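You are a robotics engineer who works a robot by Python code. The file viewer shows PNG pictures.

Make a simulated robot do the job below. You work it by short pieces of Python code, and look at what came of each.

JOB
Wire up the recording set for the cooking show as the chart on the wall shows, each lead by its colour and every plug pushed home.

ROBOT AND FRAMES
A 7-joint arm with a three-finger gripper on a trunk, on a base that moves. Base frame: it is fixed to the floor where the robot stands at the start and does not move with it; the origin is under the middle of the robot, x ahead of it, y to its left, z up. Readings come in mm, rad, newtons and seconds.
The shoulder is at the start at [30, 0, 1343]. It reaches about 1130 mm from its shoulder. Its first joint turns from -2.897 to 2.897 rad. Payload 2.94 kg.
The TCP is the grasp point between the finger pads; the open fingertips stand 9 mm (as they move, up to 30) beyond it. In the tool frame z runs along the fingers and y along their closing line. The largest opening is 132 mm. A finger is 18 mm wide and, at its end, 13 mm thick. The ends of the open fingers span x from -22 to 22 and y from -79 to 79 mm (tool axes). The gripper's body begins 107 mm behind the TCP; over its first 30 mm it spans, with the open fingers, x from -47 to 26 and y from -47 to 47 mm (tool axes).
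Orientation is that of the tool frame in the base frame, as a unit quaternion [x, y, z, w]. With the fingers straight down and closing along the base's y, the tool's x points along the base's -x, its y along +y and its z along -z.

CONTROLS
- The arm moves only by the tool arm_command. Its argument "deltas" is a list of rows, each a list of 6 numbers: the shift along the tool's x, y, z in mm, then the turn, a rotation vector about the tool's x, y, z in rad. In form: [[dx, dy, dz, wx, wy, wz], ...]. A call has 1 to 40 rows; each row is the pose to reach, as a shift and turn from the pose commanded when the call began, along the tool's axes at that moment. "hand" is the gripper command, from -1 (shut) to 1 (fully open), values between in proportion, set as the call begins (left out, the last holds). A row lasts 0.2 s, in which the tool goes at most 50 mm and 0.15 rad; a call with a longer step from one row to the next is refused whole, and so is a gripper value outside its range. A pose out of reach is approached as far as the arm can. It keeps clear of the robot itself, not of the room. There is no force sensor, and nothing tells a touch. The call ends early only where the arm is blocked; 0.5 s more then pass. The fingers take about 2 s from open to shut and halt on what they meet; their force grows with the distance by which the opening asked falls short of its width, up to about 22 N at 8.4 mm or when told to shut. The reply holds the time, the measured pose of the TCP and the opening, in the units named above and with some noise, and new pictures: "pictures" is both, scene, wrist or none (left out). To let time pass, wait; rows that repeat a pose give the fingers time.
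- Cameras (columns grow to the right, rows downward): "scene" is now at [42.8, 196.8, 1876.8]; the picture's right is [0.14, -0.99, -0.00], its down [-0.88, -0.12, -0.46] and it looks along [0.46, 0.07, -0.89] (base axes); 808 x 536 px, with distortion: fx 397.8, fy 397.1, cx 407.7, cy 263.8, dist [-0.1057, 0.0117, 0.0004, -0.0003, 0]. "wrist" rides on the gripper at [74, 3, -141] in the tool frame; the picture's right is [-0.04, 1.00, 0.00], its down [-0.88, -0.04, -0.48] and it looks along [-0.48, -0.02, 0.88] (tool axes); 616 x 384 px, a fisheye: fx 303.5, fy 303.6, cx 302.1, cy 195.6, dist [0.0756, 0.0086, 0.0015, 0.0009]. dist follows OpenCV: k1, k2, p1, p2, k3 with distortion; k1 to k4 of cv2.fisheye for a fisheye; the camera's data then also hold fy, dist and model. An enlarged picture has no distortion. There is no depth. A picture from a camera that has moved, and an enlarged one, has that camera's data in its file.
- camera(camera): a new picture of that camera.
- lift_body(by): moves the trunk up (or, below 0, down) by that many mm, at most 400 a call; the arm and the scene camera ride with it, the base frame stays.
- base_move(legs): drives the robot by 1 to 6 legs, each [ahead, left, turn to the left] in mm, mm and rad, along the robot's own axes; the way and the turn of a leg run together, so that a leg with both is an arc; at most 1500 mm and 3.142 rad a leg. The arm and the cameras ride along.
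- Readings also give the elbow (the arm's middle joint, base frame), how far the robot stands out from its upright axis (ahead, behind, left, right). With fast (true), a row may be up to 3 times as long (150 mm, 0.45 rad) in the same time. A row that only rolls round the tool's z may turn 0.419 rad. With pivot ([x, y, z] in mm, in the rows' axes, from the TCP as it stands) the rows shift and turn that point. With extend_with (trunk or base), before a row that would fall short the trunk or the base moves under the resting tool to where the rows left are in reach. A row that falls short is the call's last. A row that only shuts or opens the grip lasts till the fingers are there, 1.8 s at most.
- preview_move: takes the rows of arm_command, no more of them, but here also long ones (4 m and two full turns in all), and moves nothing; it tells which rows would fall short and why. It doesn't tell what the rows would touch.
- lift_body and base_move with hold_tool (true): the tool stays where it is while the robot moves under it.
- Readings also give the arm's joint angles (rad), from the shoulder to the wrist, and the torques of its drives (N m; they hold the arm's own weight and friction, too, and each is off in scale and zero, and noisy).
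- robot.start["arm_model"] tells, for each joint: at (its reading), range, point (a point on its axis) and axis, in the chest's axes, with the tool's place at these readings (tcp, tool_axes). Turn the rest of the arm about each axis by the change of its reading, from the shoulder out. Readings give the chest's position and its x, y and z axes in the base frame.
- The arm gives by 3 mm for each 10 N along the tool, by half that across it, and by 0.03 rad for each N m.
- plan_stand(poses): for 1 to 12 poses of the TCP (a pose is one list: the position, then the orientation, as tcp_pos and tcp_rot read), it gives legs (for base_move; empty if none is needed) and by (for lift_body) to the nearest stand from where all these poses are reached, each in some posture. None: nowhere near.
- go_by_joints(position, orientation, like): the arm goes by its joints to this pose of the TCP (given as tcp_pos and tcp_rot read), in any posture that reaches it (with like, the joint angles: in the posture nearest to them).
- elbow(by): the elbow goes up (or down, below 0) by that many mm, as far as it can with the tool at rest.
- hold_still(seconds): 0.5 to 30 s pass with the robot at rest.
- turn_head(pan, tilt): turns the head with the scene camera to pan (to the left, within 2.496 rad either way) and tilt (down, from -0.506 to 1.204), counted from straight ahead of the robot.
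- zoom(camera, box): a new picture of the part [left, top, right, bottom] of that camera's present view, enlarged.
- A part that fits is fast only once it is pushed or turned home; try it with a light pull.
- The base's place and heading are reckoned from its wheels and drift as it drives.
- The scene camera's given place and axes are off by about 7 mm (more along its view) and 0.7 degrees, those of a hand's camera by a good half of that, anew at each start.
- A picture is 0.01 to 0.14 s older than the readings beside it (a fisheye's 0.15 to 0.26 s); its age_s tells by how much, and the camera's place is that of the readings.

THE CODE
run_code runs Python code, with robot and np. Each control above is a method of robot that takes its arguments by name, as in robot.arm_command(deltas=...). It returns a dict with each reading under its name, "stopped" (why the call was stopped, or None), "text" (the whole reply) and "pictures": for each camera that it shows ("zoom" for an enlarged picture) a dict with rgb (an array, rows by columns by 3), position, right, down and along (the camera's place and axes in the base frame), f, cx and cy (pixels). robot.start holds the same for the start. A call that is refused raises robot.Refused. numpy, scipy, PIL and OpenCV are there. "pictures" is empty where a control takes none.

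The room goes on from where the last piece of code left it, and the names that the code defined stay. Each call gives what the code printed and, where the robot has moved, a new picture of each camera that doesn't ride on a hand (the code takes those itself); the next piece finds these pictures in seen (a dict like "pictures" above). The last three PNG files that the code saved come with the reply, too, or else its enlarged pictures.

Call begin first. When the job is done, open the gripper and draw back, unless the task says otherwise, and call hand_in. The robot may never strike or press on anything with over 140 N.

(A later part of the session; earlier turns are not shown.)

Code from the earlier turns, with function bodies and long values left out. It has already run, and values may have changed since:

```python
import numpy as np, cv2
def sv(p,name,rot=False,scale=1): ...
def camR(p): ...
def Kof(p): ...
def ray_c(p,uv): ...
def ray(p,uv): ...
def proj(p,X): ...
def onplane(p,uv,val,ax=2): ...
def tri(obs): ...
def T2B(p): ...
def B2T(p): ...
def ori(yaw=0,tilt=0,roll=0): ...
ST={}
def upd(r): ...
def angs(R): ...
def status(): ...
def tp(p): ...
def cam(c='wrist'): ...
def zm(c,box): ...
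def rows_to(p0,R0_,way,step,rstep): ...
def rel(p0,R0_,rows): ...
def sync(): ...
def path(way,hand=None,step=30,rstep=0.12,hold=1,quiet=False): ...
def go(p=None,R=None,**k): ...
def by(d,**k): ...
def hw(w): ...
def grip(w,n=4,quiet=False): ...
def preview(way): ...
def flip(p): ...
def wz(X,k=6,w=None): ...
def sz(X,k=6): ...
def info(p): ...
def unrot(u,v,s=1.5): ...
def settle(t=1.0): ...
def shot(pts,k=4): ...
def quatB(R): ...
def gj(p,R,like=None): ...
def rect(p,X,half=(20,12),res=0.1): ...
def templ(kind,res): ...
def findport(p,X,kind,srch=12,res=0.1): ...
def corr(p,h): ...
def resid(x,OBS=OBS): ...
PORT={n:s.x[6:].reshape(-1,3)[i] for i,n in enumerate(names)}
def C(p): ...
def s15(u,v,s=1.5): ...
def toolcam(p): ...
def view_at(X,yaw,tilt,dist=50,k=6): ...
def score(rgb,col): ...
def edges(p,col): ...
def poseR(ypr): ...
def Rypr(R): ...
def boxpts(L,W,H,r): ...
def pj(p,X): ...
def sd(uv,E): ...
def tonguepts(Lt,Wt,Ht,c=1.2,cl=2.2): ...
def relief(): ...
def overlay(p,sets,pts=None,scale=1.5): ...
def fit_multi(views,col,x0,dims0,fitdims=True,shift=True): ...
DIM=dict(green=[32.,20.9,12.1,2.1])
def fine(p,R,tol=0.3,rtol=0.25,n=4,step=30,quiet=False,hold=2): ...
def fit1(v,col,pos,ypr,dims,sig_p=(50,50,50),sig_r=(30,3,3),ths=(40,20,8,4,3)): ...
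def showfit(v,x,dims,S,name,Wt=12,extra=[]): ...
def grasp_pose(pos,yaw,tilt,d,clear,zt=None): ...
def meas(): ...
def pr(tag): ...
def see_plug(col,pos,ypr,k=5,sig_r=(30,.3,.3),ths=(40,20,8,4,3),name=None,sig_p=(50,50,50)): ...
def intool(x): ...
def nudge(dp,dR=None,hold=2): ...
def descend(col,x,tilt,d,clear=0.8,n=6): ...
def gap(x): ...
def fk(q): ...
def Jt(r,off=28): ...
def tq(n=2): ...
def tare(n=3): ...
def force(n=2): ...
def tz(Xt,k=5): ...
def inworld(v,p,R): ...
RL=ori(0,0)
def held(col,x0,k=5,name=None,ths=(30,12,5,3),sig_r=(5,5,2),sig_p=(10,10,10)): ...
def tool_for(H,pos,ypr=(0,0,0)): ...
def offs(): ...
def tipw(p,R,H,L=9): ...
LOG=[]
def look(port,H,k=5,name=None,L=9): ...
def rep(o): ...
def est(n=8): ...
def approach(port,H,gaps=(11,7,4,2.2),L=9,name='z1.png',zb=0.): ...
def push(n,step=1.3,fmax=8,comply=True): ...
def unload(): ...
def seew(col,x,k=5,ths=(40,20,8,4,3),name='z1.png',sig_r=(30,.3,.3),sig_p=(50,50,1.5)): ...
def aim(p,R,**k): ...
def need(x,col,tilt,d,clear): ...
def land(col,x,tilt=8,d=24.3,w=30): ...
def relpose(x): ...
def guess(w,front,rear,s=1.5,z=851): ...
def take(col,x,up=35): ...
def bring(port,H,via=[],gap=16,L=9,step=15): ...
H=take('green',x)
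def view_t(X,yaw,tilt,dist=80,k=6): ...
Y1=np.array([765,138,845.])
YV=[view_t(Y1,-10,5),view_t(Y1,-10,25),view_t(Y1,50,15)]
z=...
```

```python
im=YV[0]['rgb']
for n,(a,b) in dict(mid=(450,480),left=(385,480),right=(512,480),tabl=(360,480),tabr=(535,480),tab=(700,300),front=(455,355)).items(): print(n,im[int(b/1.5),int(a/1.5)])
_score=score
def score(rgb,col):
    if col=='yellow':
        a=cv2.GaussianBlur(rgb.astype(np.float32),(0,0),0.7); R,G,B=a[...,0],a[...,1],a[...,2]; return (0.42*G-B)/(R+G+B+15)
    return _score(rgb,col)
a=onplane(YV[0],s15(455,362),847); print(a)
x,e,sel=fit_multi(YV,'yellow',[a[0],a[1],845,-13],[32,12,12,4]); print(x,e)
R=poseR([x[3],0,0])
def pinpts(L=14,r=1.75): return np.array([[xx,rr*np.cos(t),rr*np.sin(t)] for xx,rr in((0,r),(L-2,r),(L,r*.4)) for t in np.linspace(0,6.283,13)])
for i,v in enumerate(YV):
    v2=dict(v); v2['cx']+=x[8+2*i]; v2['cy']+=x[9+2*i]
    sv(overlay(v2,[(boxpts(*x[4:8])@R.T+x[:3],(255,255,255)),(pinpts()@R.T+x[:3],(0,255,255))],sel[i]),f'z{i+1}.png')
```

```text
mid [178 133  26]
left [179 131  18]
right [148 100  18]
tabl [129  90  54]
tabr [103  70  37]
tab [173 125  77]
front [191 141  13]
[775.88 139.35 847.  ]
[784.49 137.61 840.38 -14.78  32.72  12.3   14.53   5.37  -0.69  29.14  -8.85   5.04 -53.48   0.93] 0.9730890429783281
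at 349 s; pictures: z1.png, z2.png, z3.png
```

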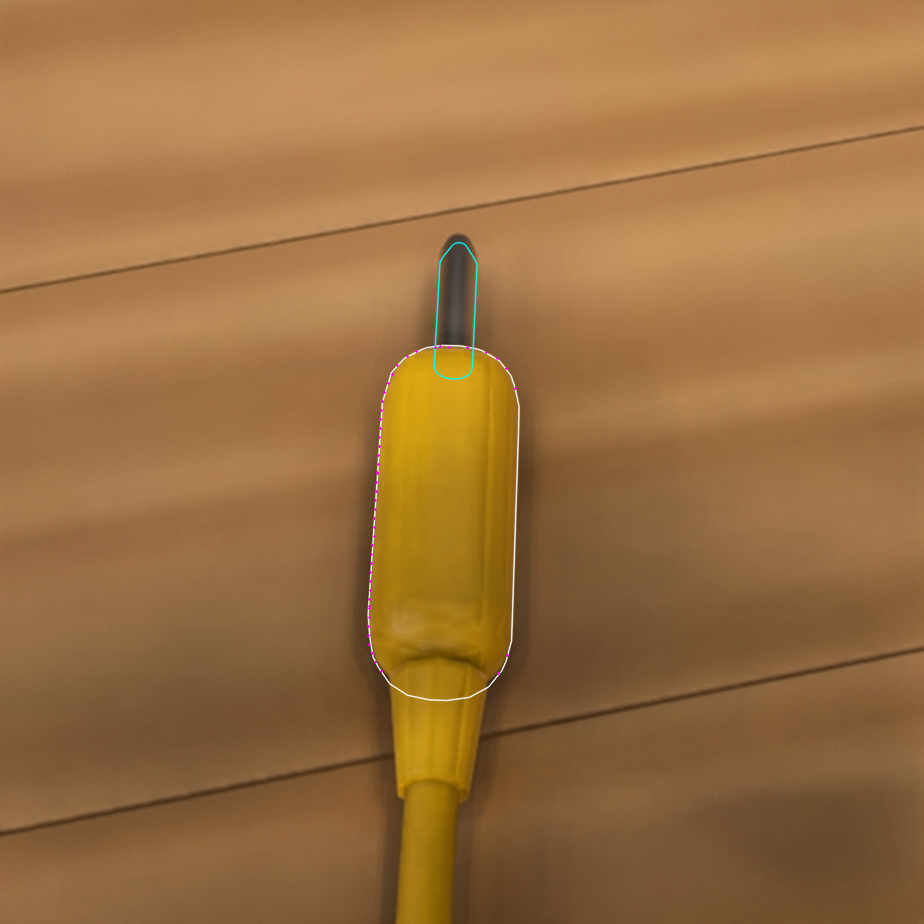

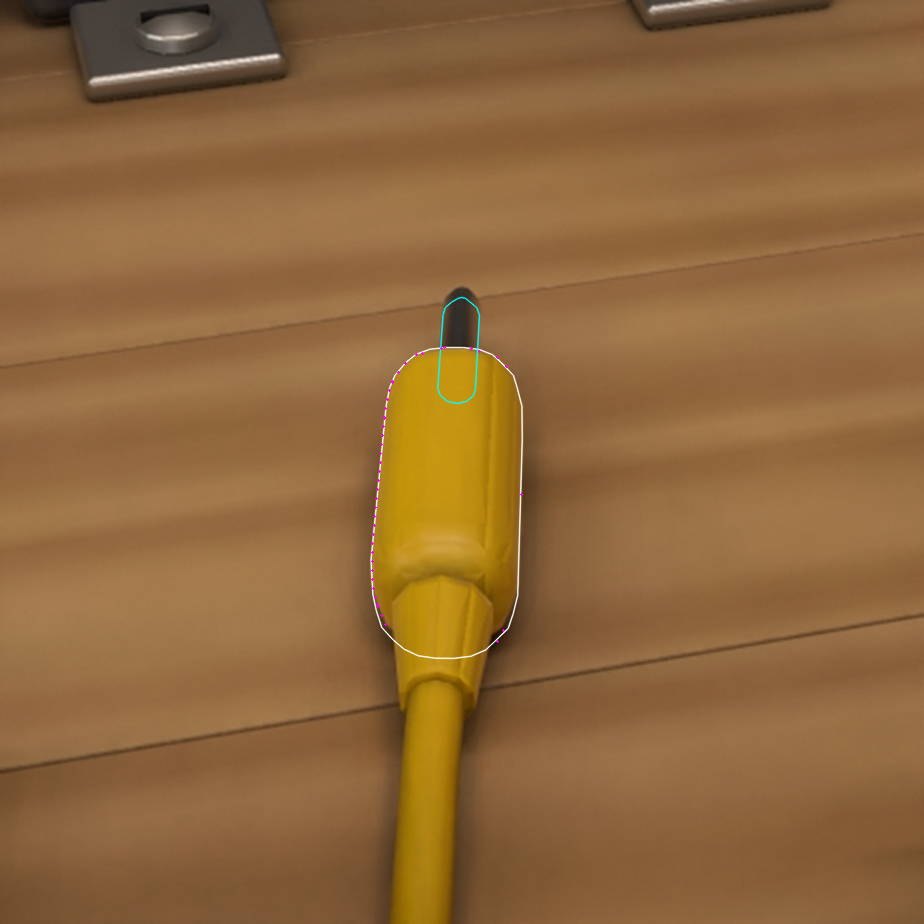

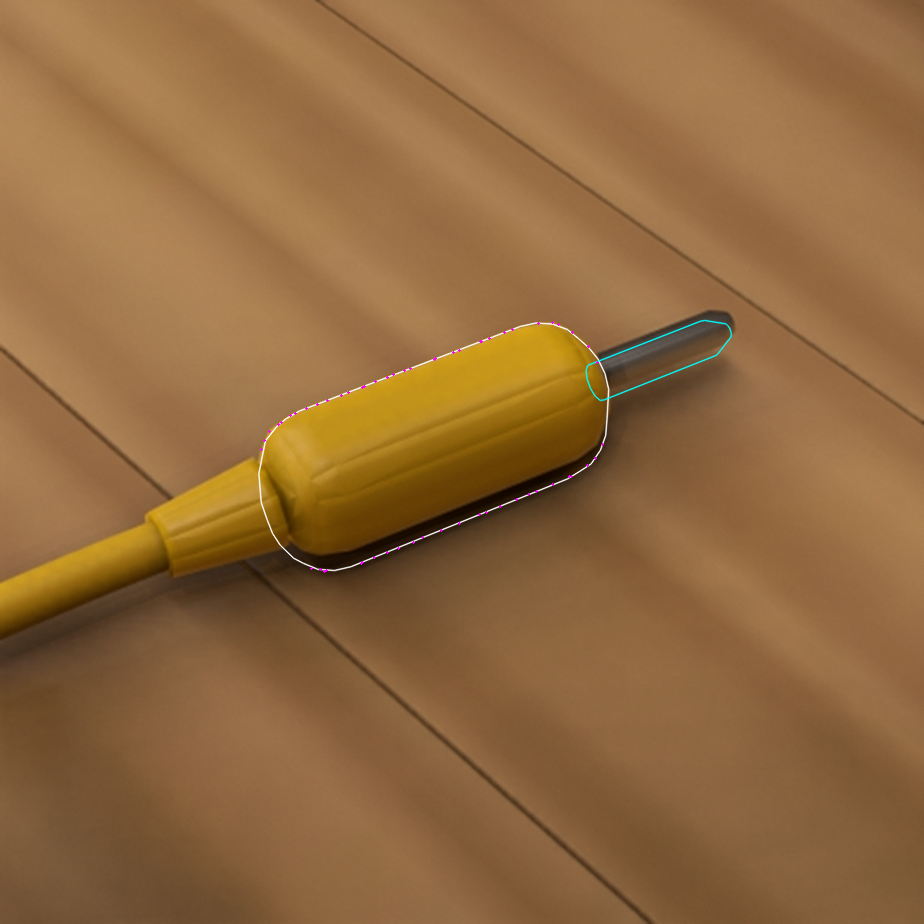

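```python
def score(rgb,col):
    if col=='yellow':
        a=cv2.GaussianBlur(rgb.astype(np.float32),(0,0),0.7); R,G,B=a[...,0],a[...,1],a[...,2]; return 0.5*G-B-14
    return _score(rgb,col)
tipY,er=tri([(YV[0],s15(458,239)),(YV[1],s15(461,294)),(YV[2],s15(730,321))]); print(tipY,er)
x,e,sel=fit_multi(YV,'yellow',[777,139,844.7,-14.7],[32,12,12,4],shift=False); print(x,e)
x,e,sel=fit_multi(YV,'yellow',x[:4],[32,12,12,4]); print(x,e)
R=poseR([x[3],0,0])
for i,v in enumerate(YV):
    v2=dict(v); v2['cx']+=x[8+2*i]; v2['cy']+=x[9+2*i]
    sv(overlay(v2,[(boxpts(*x[4:8])@R.T+x[:3],(255,255,255)),(pinpts()@R.T+x[:3],(0,255,255))],sel[i]),f'z{i+1}.png')
```

```text
[790.   136.38 845.75] [0.41 0.74 0.45]
[776.24 139.55 846.38 -14.6   31.62  11.61  11.73   4.86   0.02  -0.02  -7.49  -0.02  -0.01   3.6 ] 10.32015899291284
[776.78 139.99 845.81 -14.53  31.74  11.65  11.75   4.89   4.31  -0.42  -3.61  -2.45  -1.35   4.69] 0.3679283939117514
at 349 s; pictures: z1.png, z2.png, z3.png
```

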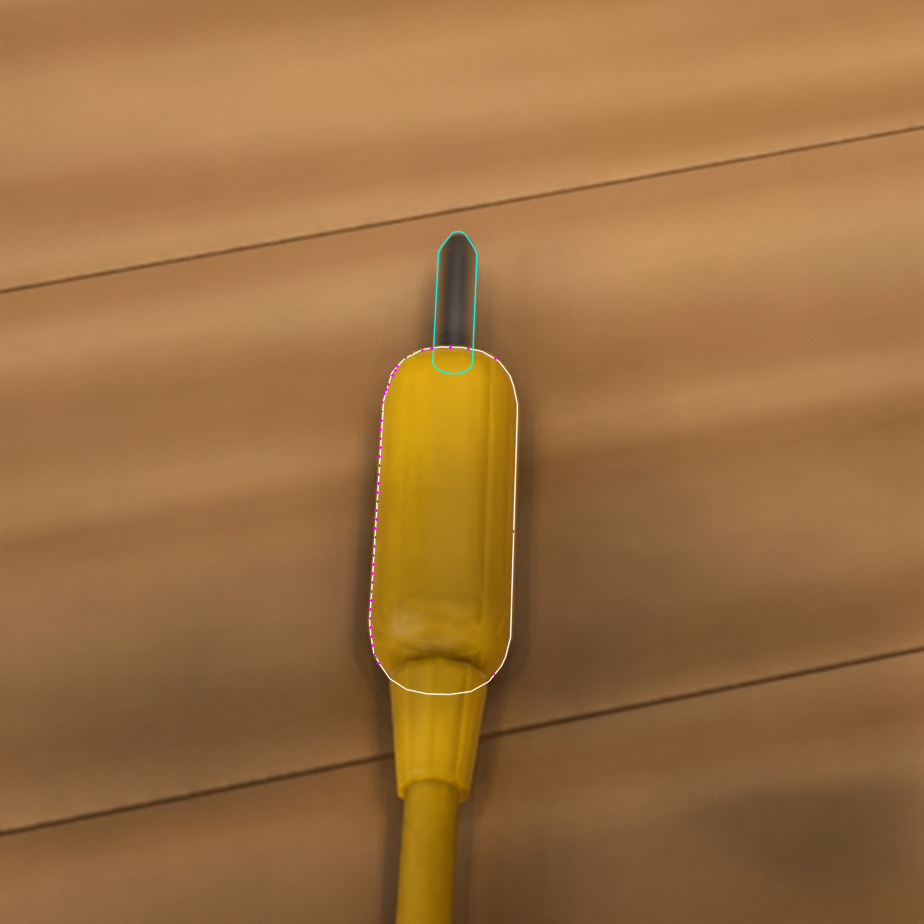

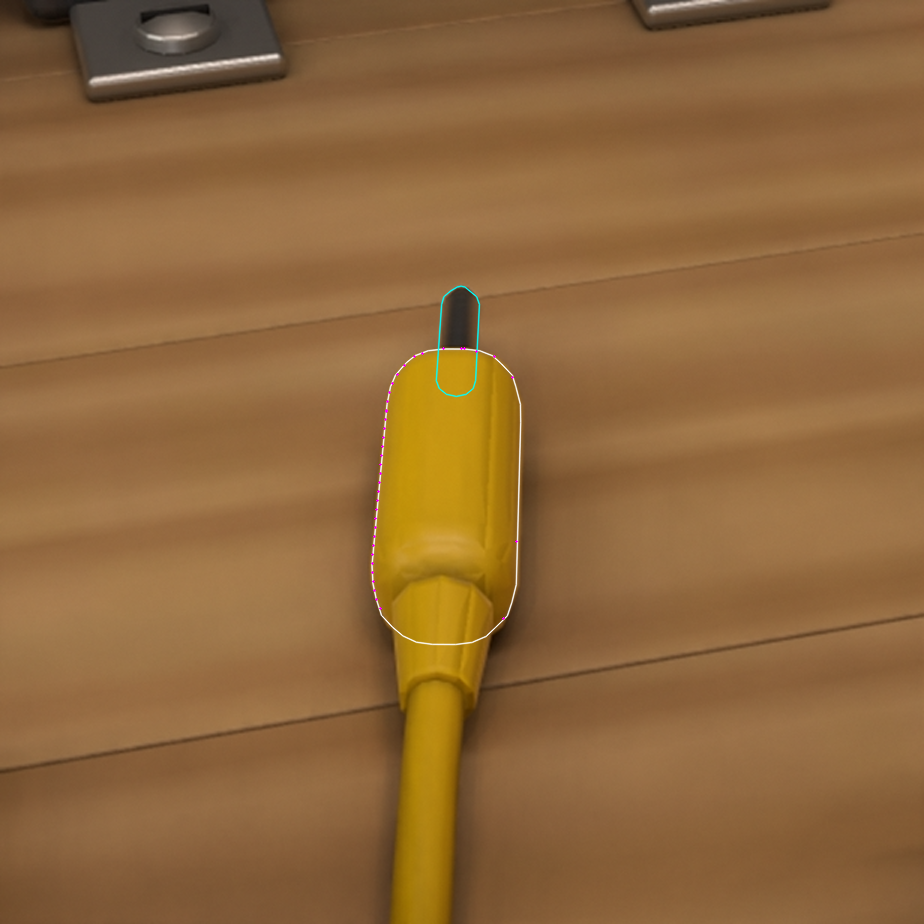

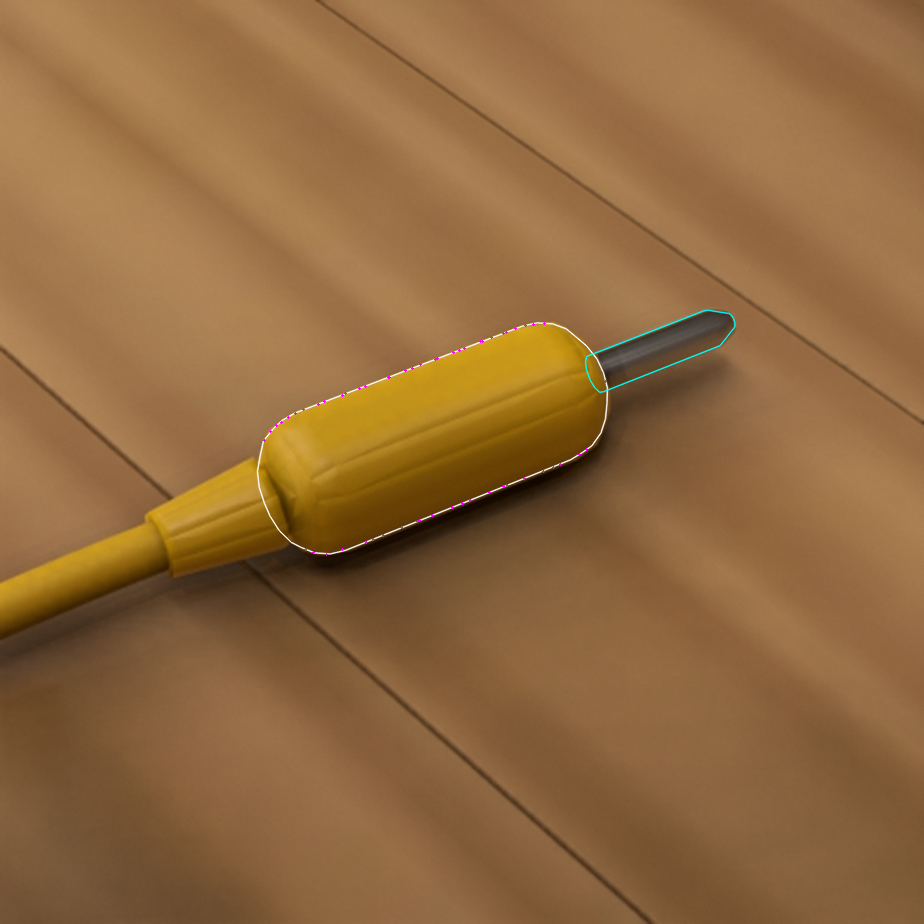

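```python
DIM['yellow']=[31.85,11.7,11.8,4.9]
def showfit(v,x,dims,S,name,Wt=12,extra=[]):
    R=poseR(x[3:]); T=pinpts() if dims[1]<15 else tonguepts(9,Wt,4.5)
    sv(overlay(v,[(boxpts(*dims)@R.T+x[:3],(255,255,255)),(T@R.T+x[:3],(0,255,255))]+extra,S),name)
x=np.array([777.3,139.9,845,-14.5,0,0])
p,R=grasp_pose(x[:3],x[3],2,25,35); aim(p,R,hand=hw(28),hold=3); settle(.5)
x,e=seew('yellow',x); print(x,e)
x=land('yellow',x,tilt=2,d=25,w=19)
```

```text
p [751.21 148.66 904.5 ] yaw,tilt,roll [-14.55   1.49   0.03] w 28.3 q [-0.286, 0.771, -0.021, 1.585, -0.017, 0.777, 0.55] stop None t 351.3
[776.73 139.3  844.96 -14.49  -0.01  -0.01] 0.2929806992325696
 need [  0.08  -0.6  -14.75] e 0.42 yaw -14.6 [-14.44   2.2    0.05]
 need [ 0.34  0.05 -5.16] e 0.50 yaw -14.6 [-14.34   2.11   0.07]
 need [ 0.69  0.72 -1.73] F [-0.16 -0.11  0.29]
 need [-0.59 -0.22 -0.38] F [ 0.03  0.01 -0.09]
 need [0.36 0.45 0.86] F [0.03 0.08 0.08]
at 361 s; pictures: scene, z1.png
```

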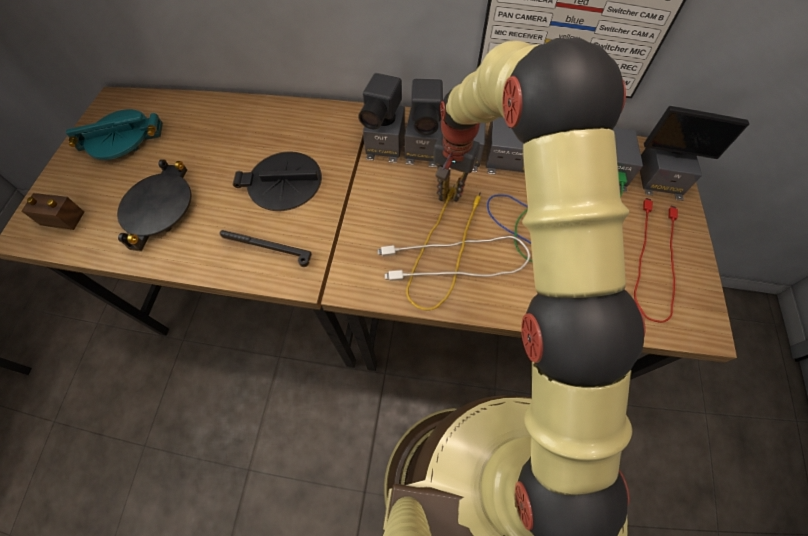

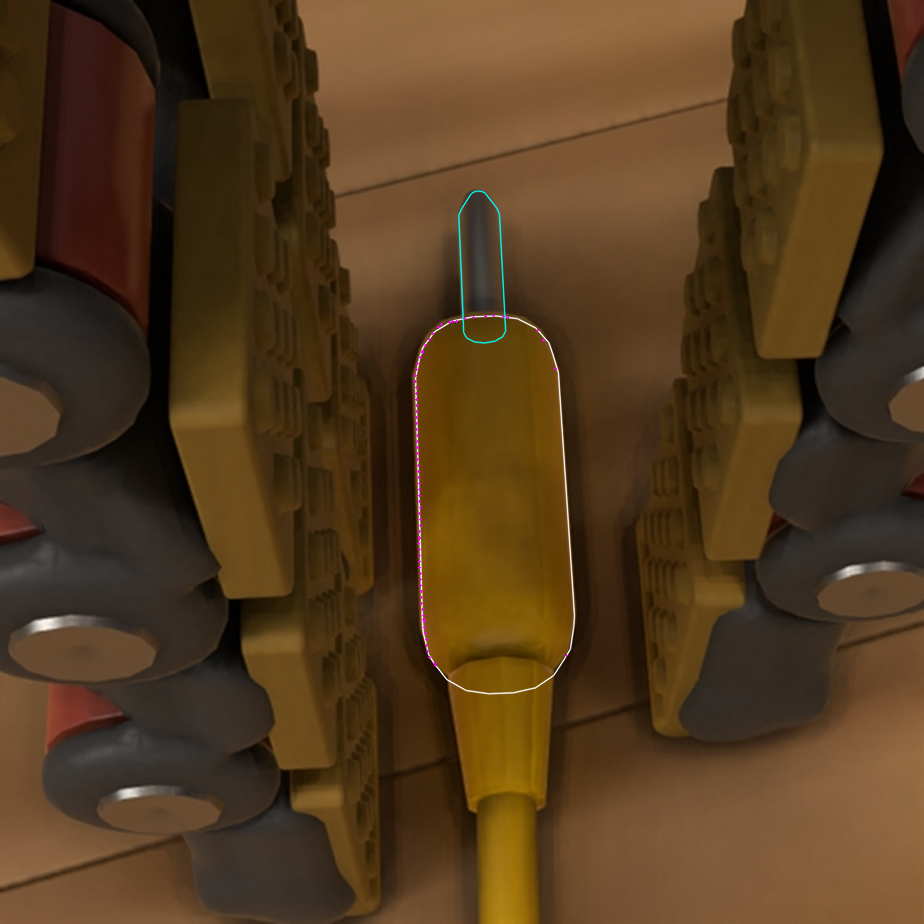

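```python
def touchdown(n=4,thr=0.8):
    for i in range(n):
        nudge(np.array([0,0,-1.1])); F=force(1); print(' down F',F)
        if F[2]>thr: break
touchdown()
x,e=seew('yellow',np.r_[x[:4],0,0],ths=(15,6,3)); H0=relpose(x); print(H0,ST['wp'],ST['p'])
Xt=np.array([-18,0,31.])
va=tz(Xt,5); 
grip(0,n=5); print(force())
vb=tz(Xt,5)
by([0,0,30],step=8,hold=2); settle(.5)
vc=tz(Xt,5)
sv(np.hstack([va['rgb'][:,130:490],vb['rgb'][:,130:490],vc['rgb'][:,130:490]]),'m.png',scale=1.5)
```

```text
down F [-1.1   0.61  2.86]
[ 25.81   0.3  -26.35  -0.35  -1.97  -0.22] [751.22 146.11 869.25] [751.14 146.01 870.4 ]
p [751.85 145.96 868.4 ] yaw,tilt,roll [-14.44   2.06   0.15] w 11.9 q [-0.284, 0.805, 0.009, 1.583, -0.023, 0.709, 0.552] stop None t 363.5
[ 0.15 -0.02  0.13]
p [752.28 146.07 897.4 ] yaw,tilt,roll [-14.44   1.83   0.15] w 11.9 q [-0.283, 0.77, -0.002, 1.587, -0.021, 0.752, 0.548] stop None t 365.4
at 366 s; pictures: scene, z1.png, m.png
```

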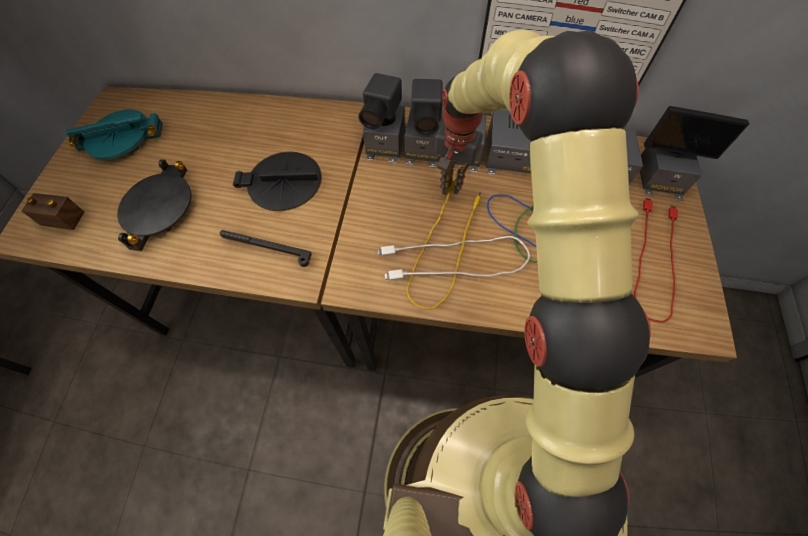

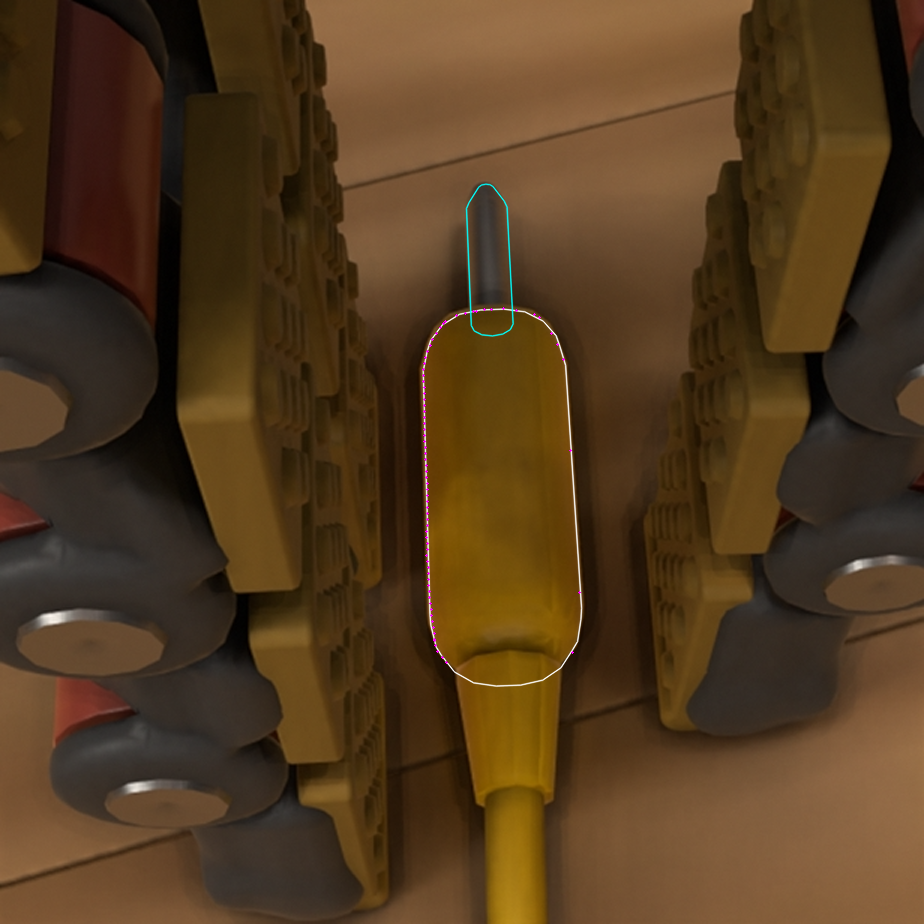

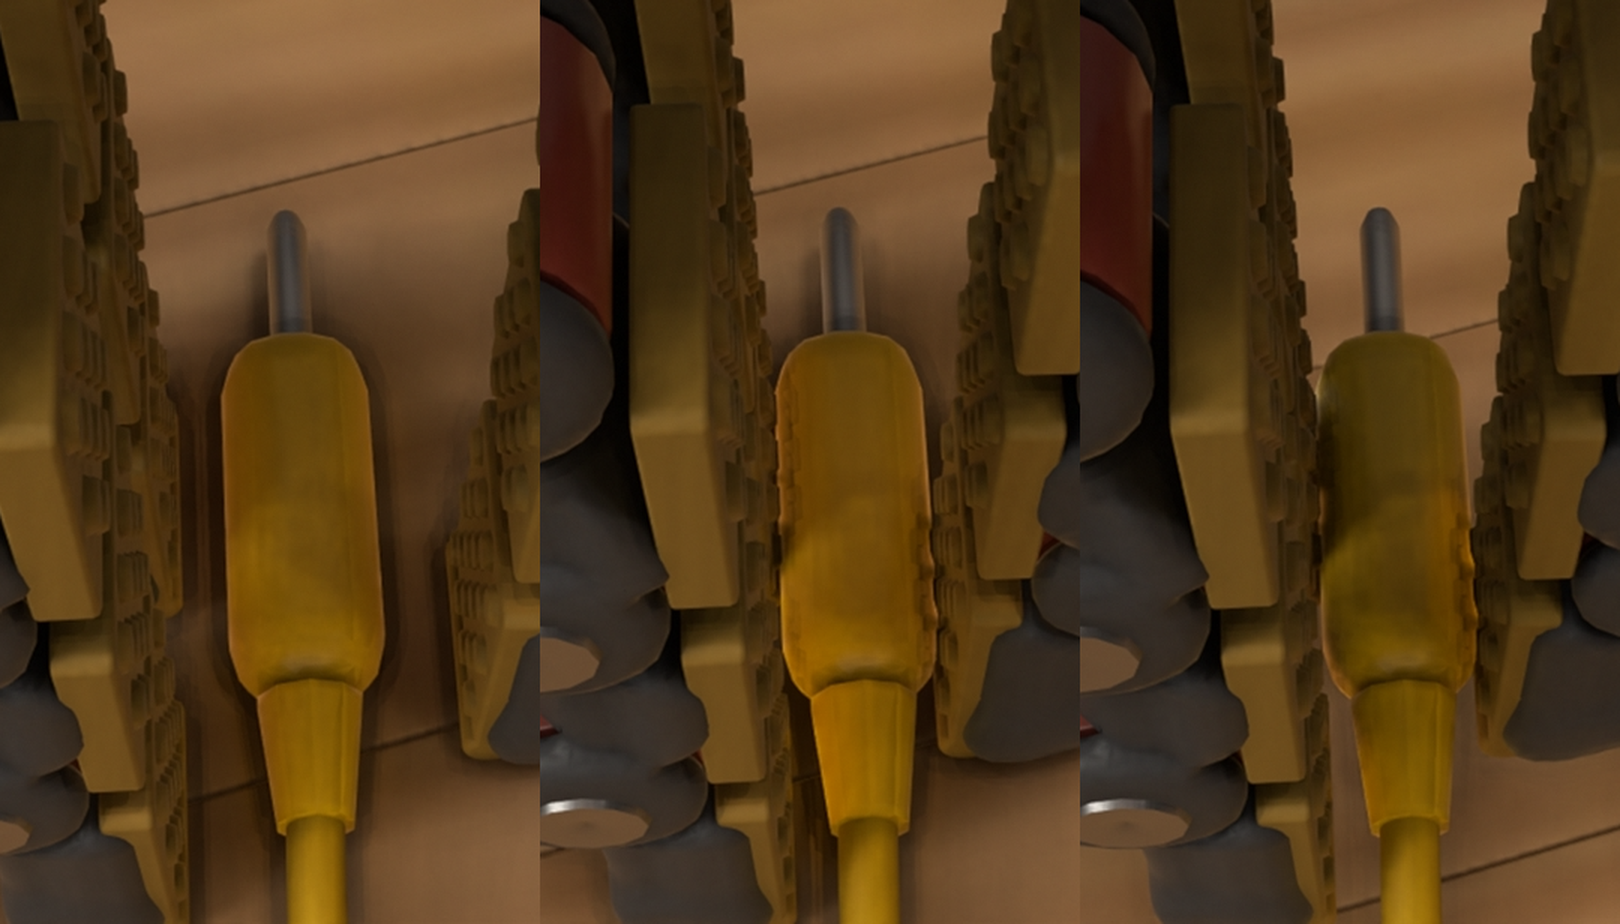

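```python
def jackH(v,tipuv,reluv,zb,pitch):
    q=inworld(v,np.zeros(3),RL); s_=np.sin(np.radians(pitch))
    t=onplane(q,s15(*tipuv),zb+14*s_); r_=onplane(q,s15(*reluv),zb-43*s_); d=t-r_; yaw=np.degrees(np.arctan2(d[1],d[0]))
    print('length tip-relief end',np.linalg.norm(d))
    R=poseR([yaw,pitch,0]); return np.r_[t-R@[14,0,0],yaw,pitch,0]
H=jackH(vc,(493.5,213),(527,835),-25.8,-2.0); print(H)
q=inworld(vc,np.zeros(3),RL); showfit(q,H,DIM['yellow'],None,'z2.png')
bring('RX',H,L=14,gap=14)
```

```text
length tip-relief end 56.68418224150656
[ 25.78  -0.75 -25.8   -0.17  -2.     0.  ]
p [807.23 124.41 916.6 ] yaw,tilt,roll [0.03 1.96 0.02] w 11.9 q [-0.232, 0.85, -0.042, 1.428, -0.009, 0.866, 0.234] stop None t 367.5
rot err [-0.05 -0.03  0.35] [14.08 -0.26  0.33] 0.9475846290588379
at 369 s; pictures: scene, z2.png, z1.png
```

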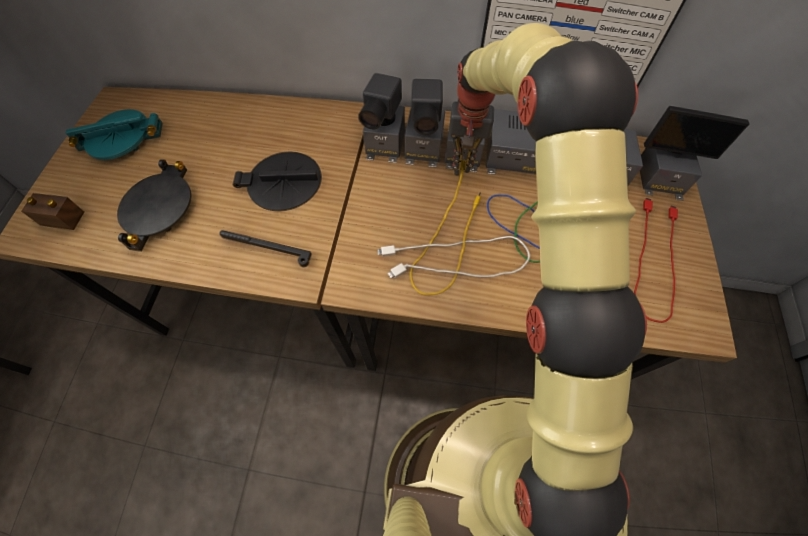

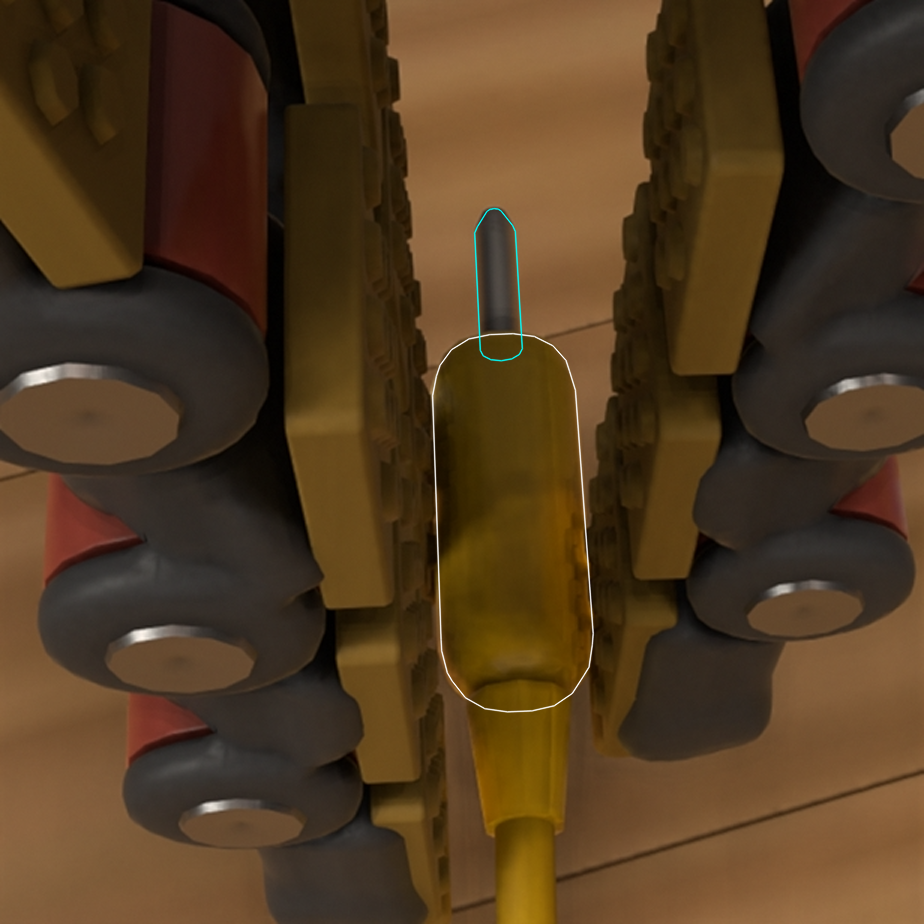

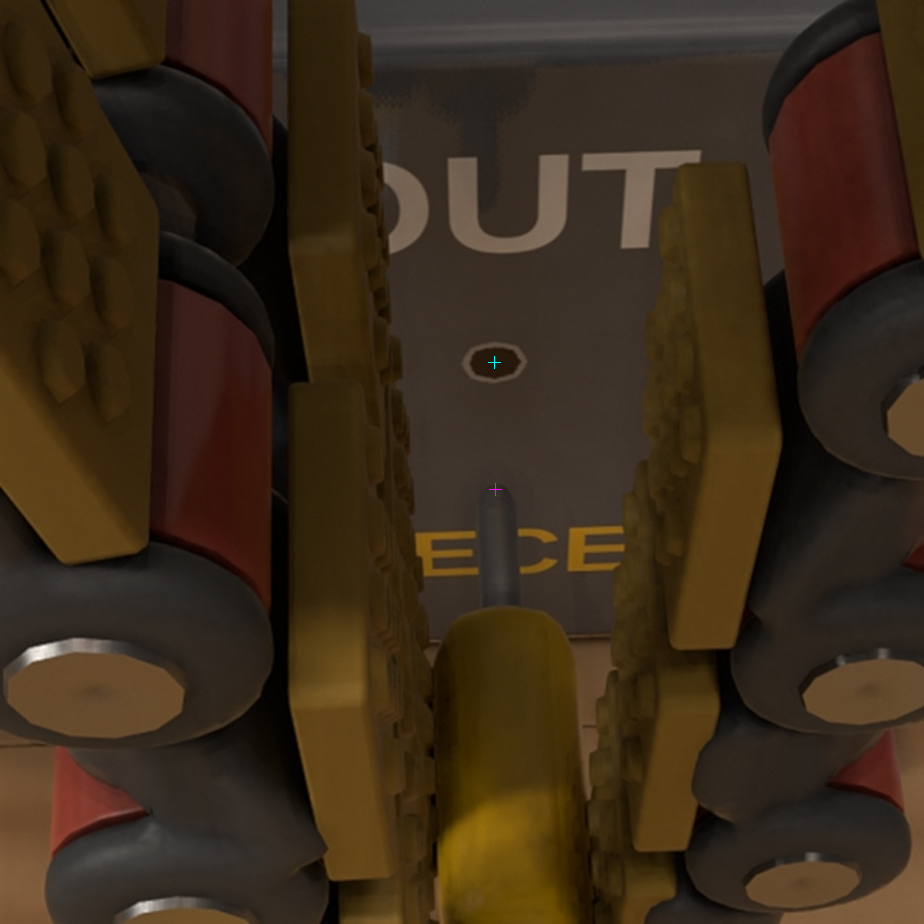

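```python
for n in PORT: PORT[n]=np.array([863.55-0.0033*PORT[n][1],PORT[n][1],888.9])
print(PORT)
LOG.clear(); look('RX',H,L=14)
approach('RX',H,gaps=(12,9.5,7,4.5,2.5),L=14)
ST['u0']=ST['cp'][0]; ST['F']=np.zeros(3); ST['g0']=est()[0]
push(5,fmax=3.5)
o=look('RX',H,name='z1.png',L=14,k=7)
```

```text
{'WIDE': array([862.41, 344.16, 888.9 ]), 'PAN': array([862.78, 233.82, 888.9 ]), 'RX': array([863.14, 124.43, 888.9 ]), 'CAMA': array([863.46,  28.45, 888.9 ]), 'CAMB': array([863.61, -17.73, 888.9 ]), 'MIC': array([863.76, -63.61, 888.9 ]), 'PHONES': array([ 863.91, -109.56,  888.9 ]), 'REC': array([ 864.06, -155.53,  888.9 ]), 'VIEW': array([ 864.22, -201.66,  888.9 ]), 'DATA': array([ 864.51, -291.68,  888.9 ]), 'MON': array([ 864.99, -436.24,  888.9 ])}
gap,left,up [12.14  0.16  0.32] s 0.96 [ 0.49  1.85 -0.08]
gap,left,up [9.87 0.1  0.41] s 0.96 [ 0.5   1.9  -0.03]
gap,left,up [ 6.73 -0.98 -1.01] s 0.94 [ 0.5   1.88 -0.06]
gap,left,up [ 4.5  -0.2  -0.22] s 0.92 [ 0.47  1.85 -0.02]
gap,left,up [ 2.44 -0.01 -0.41] s 0.86 [ 0.44  1.86 -0.05]
adv 1.3 F [ 0.13  0.1  -0.21] read-cp [ 0.21  0.88 -0.72] [ 0.48  1.83 -0.09] w 11.9
adv 2.6 F [ 0.13 -0.03 -0.42] read-cp [ 0.15  1.43 -0.12] [ 0.48  1.83 -0.09] w 11.9
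adv 3.9 F [ 0.13 -0.02 -0.56] read-cp [-0.31  1.97 -0.32] [ 0.48  1.83 -0.09] w 11.9
adv 5.2 F [ 0.19  0.06 -3.46] read-cp [-0.59  1.95 -1.72] [0.48 1.73 0.04] w 11.9
adv 6.5 F [-2.28 -0.03 -1.23] read-cp [ 0.49  1.64 -1.4 ] [0.6  1.85 0.02] w 11.9
at 383 s; pictures: scene, z1.png
```

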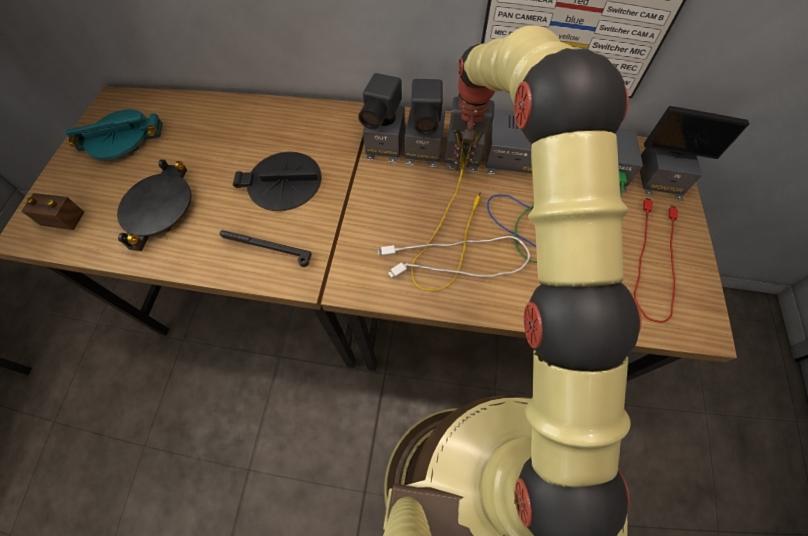

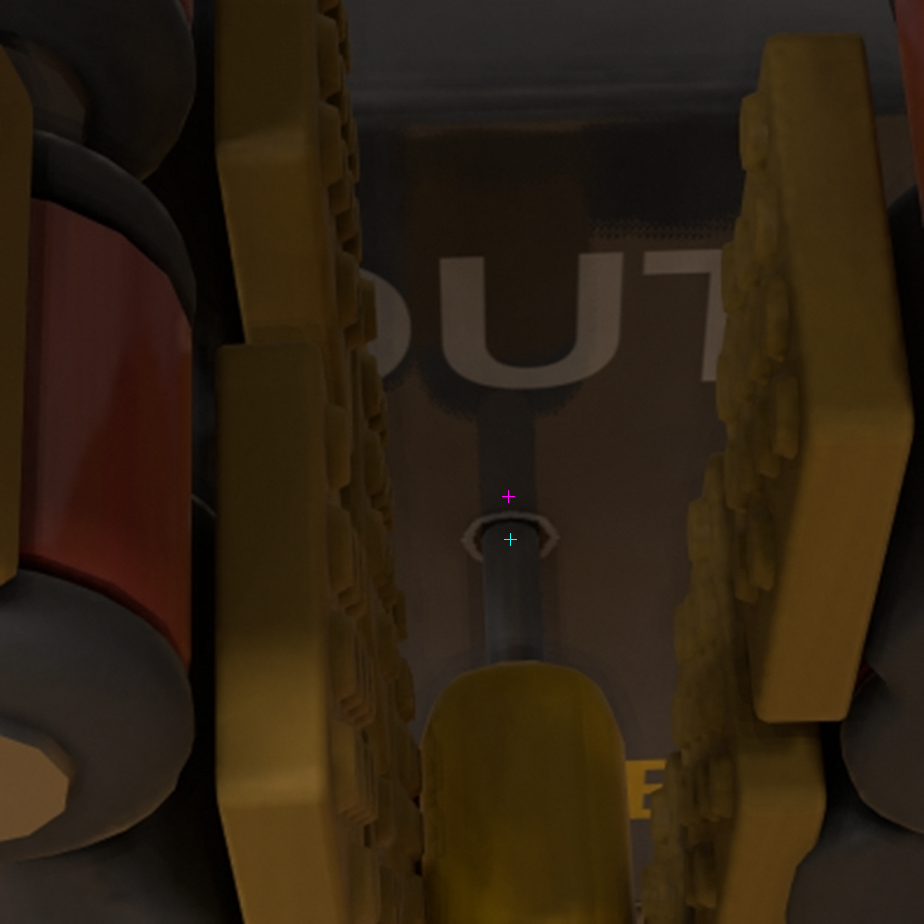

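```python
push(16,fmax=17)
o=look('RX',H,name='z1.png',L=14,k=5)
```

```text
adv 7.8 F [-2.55  0.19 -2.54] read-cp [-0.39  1.65 -1.2 ] [ 0.6   1.61 -0.07] w 11.9
adv 9.1 F [-4.38 -0.08 -0.11] read-cp [-1.4   1.59 -0.52] [ 0.6   1.72 -0.08] w 11.9
adv 10.4 F [-2.53 -0.37 -0.55] read-cp [-0.23  1.66 -0.02] [0.37 1.73 0.04] w 11.9
adv 11.7 F [-3.88 -0.01 -0.48] read-cp [-1.43  1.64  0.08] [0.48 1.73 0.04] w 11.9
adv 13.0 F [-6.84 -0.21 -0.7 ] read-cp [-1.66  1.41 -0.42] [0.48 1.62 0.05] w 11.9
adv 14.3 F [-8.38 -0.44 -2.15] read-cp [-1.85  1.78 -1.12] [ 0.48  1.49 -0.05] w 11.9
adv 15.6 F [-11.3    1.02   0.58] read-cp [-2.54  1.75  0.18] [ 0.6   1.49 -0.05] w 11.9
adv 16.9 F [-12.52   1.44   0.74] read-cp [-3.45  1.67  0.18] [ 0.6   1.38 -0.04] w 11.9
adv 18.2 F [-9.13  1.43  0.19] read-cp [-2.29  1.23 -0.62] [0.6  1.52 0.17] w 11.9
adv 19.5 F [-10.21   1.72  -1.58] read-cp [-3.67  2.28 -0.32] [0.6  1.39 0.07] w 11.9
adv 20.8 F [-11.1    1.84  -1.3 ] read-cp [-4.46  2.27 -0.32] [0.6  1.28 0.09] w 11.9
adv 22.1 F [-14.84  -0.42   0.94] read-cp [-3.1   1.79 -0.22] [ 0.48  1.25 -0.14] w 11.9
adv 23.4 F [-18.03   0.71  -0.55] read-cp [-4.2   1.75 -0.32] [0.48 0.81 0.02] w 11.9
at 399 s; pictures: scene, z1.png
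```

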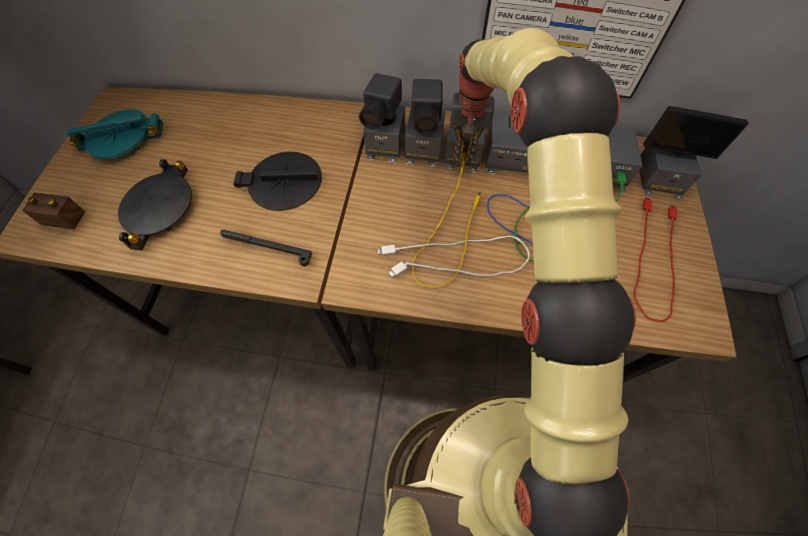

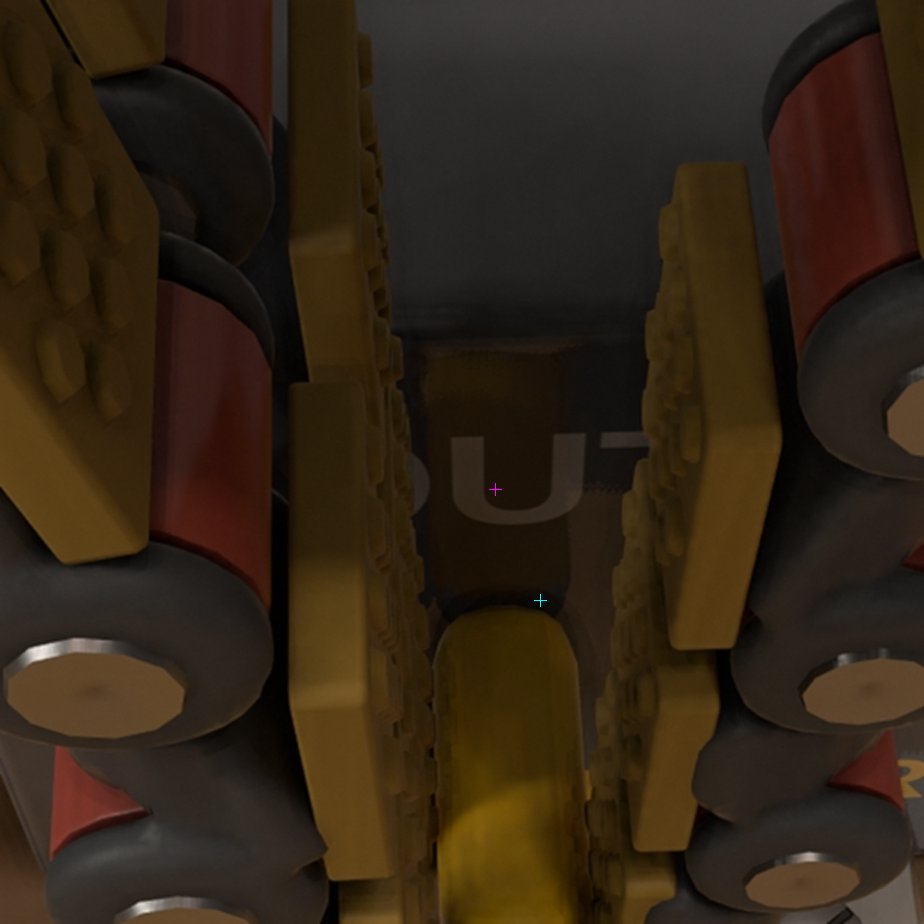

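```python
def finish(w=30,back=(-8,0,45)):
    unload(); a0=ST['cp'].copy()
    for i in range(3):
        nudge(np.array([-1.0,0,0])); F=force(1)
        if F[0]>2.5: break
    print('light pull',F,'after %.1f mm'%(a0[0]-ST['cp'][0]))
    unload(); grip(w,n=3,quiet=True); by(back,step=10,hold=1)
finish(22,(-15,0,40))
go([770,170,960],ori(-40,10),hand=hw(60),hold=2); settle(.5)
z=wz(PORT['RX']+[-10,0,0],6); sv(z,'z2.png',scale=1.5)
aim([720,80,930],ori(-10,2),hand=hw(45),hold=2); settle(.5)
w=flip(cam()); sv(w,'w.png',scale=1.5)
```

```text
unloaded [-0.65 -0.37 -1.37] adv 17.5
light pull [ 2.57  1.09 -1.18] after 1.0 mm
unloaded [-0.47  0.89 -1.21] adv 17.4
p [824.91 123.33 951.6 ] yaw,tilt,roll [ 0.6   2.3  -0.03] w 22.4 q [-0.225, 0.85, -0.061, 1.358, -0.009, 0.949, 0.218] stop None t 407.5
p [770.52 172.09 959.8 ] yaw,tilt,roll [-39.91   9.8    0.05] w 60.3 q [-0.363, 0.709, 0.0, 1.529, -0.202, 0.824, 1.189] stop None t 409.7
p [719.86  78.82 932.7 ] yaw,tilt,roll [-10.2    2.06   0.08] w 45.0 q [-0.194, 0.606, 0.065, 1.702, -0.017, 0.73, 0.382] stop None t 411.9
at 412 s; pictures: scene, z2.png, w.png
```

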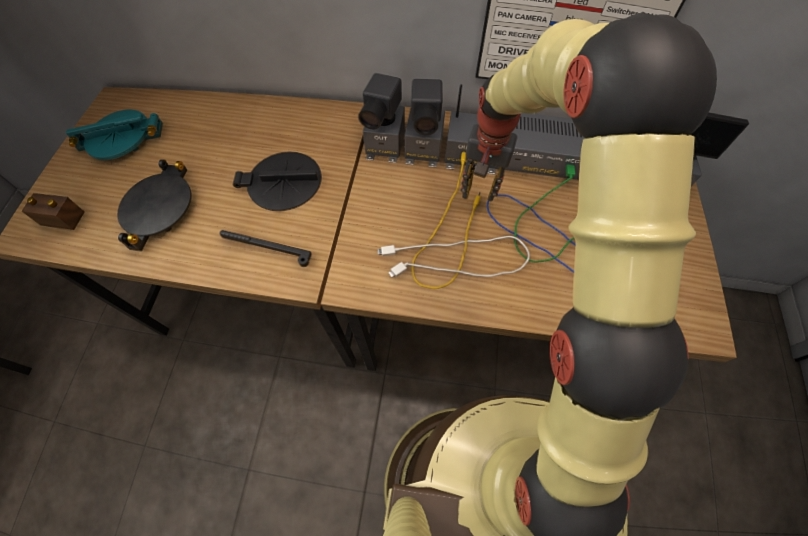

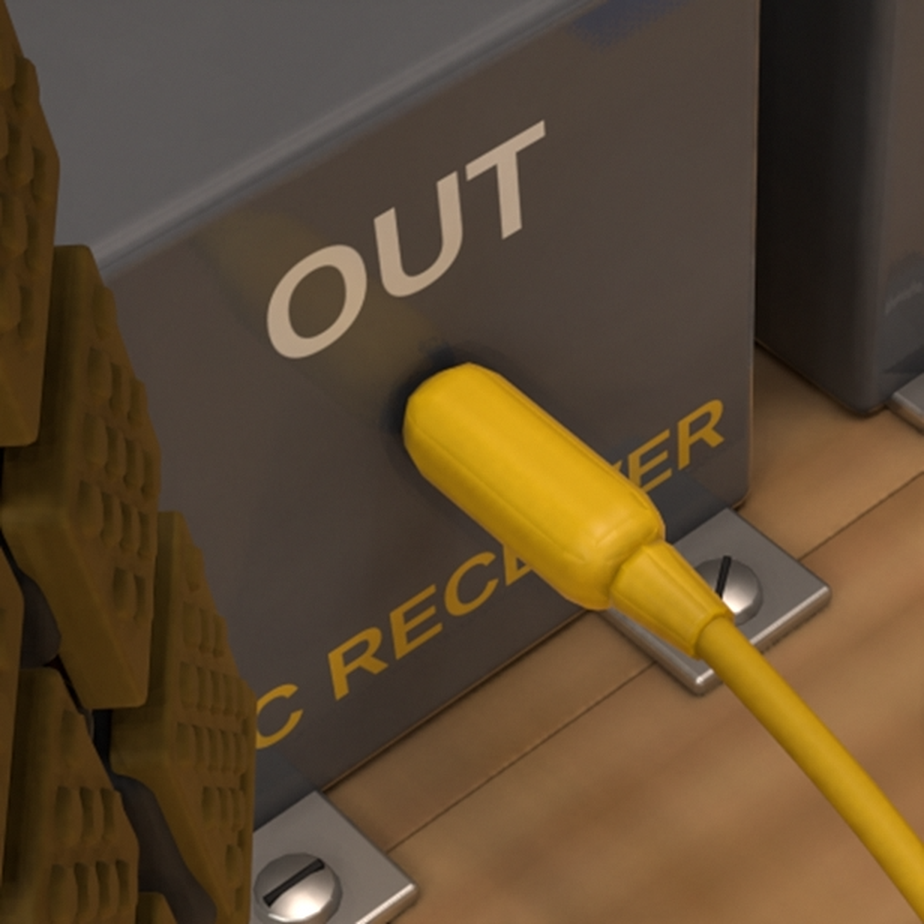

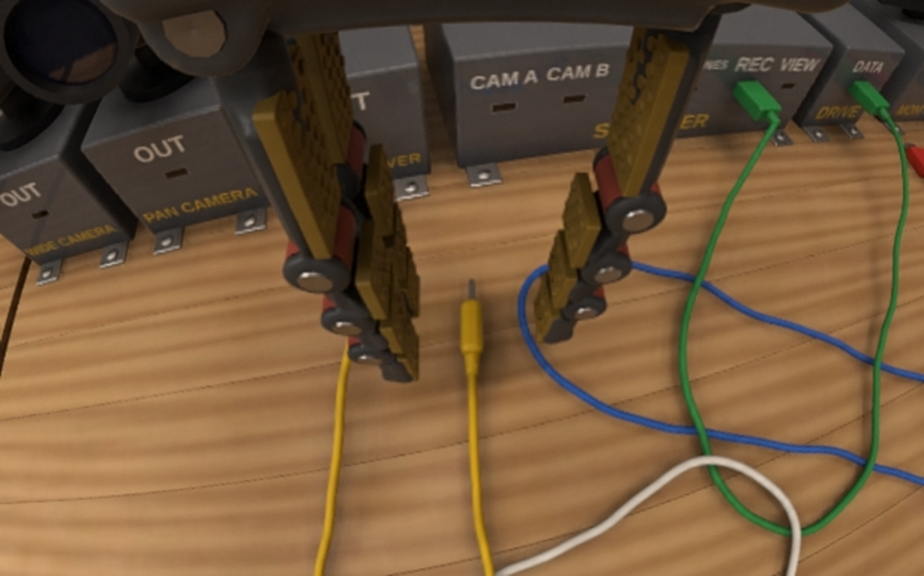

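```python
x=guess(w,(471,299),(472,352),z=848); print(x)
x,e=seew('yellow',x); print(x,e)
p,R=grasp_pose(x[:3],x[3],2,25,30); aim(p,R,hand=hw(24),hold=3); settle(.5)
x,e=seew('yellow',np.r_[x[:4],0,0]); print(x,e)
x=land('yellow',x,tilt=2,d=25,w=19)
if force(1)[2]<0.8: touchdown()
x,e=seew('yellow',np.r_[x[:4],0,0],ths=(15,6,3)); H0=relpose(x); print(H0,ST['wp'],ST['p'])
```

```text
[760.1   72.4  845.   -11.82   0.     0.  ]
[761.12  72.69 845.   -12.51  -0.     0.  ] 0.24618974806414912
p [734.02  79.94 900.5 ] yaw,tilt,roll [-12.37   2.06   0.46] w 24.3 q [-0.188, 0.67, 0.08, 1.656, -0.01, 0.695, 0.41] stop None t 413.6
[761.6   71.84 844.75 -12.74   0.02  -0.02] 0.6112695107127188
 need [ -0.4    0.32 -13.91] e 0.52 yaw -13.0 [-12.88   2.04  -0.21]
 need [ 1.05 -0.08 -5.67] e 0.61 yaw -12.9 [-12.83   2.13  -0.4 ]
 need [-0.1  -0.15 -0.91] F [ 0.07 -0.05 -0.02]
 need [ 0.88  0.3  -0.2 ] F [-0.01  0.25  2.48]
[ 26.21   0.45 -27.41   0.06  -2.06   0.25] [735.15  76.46 870.13] [735.67  77.64 868.5 ]
at 421 s; pictures: scene, z1.png
```

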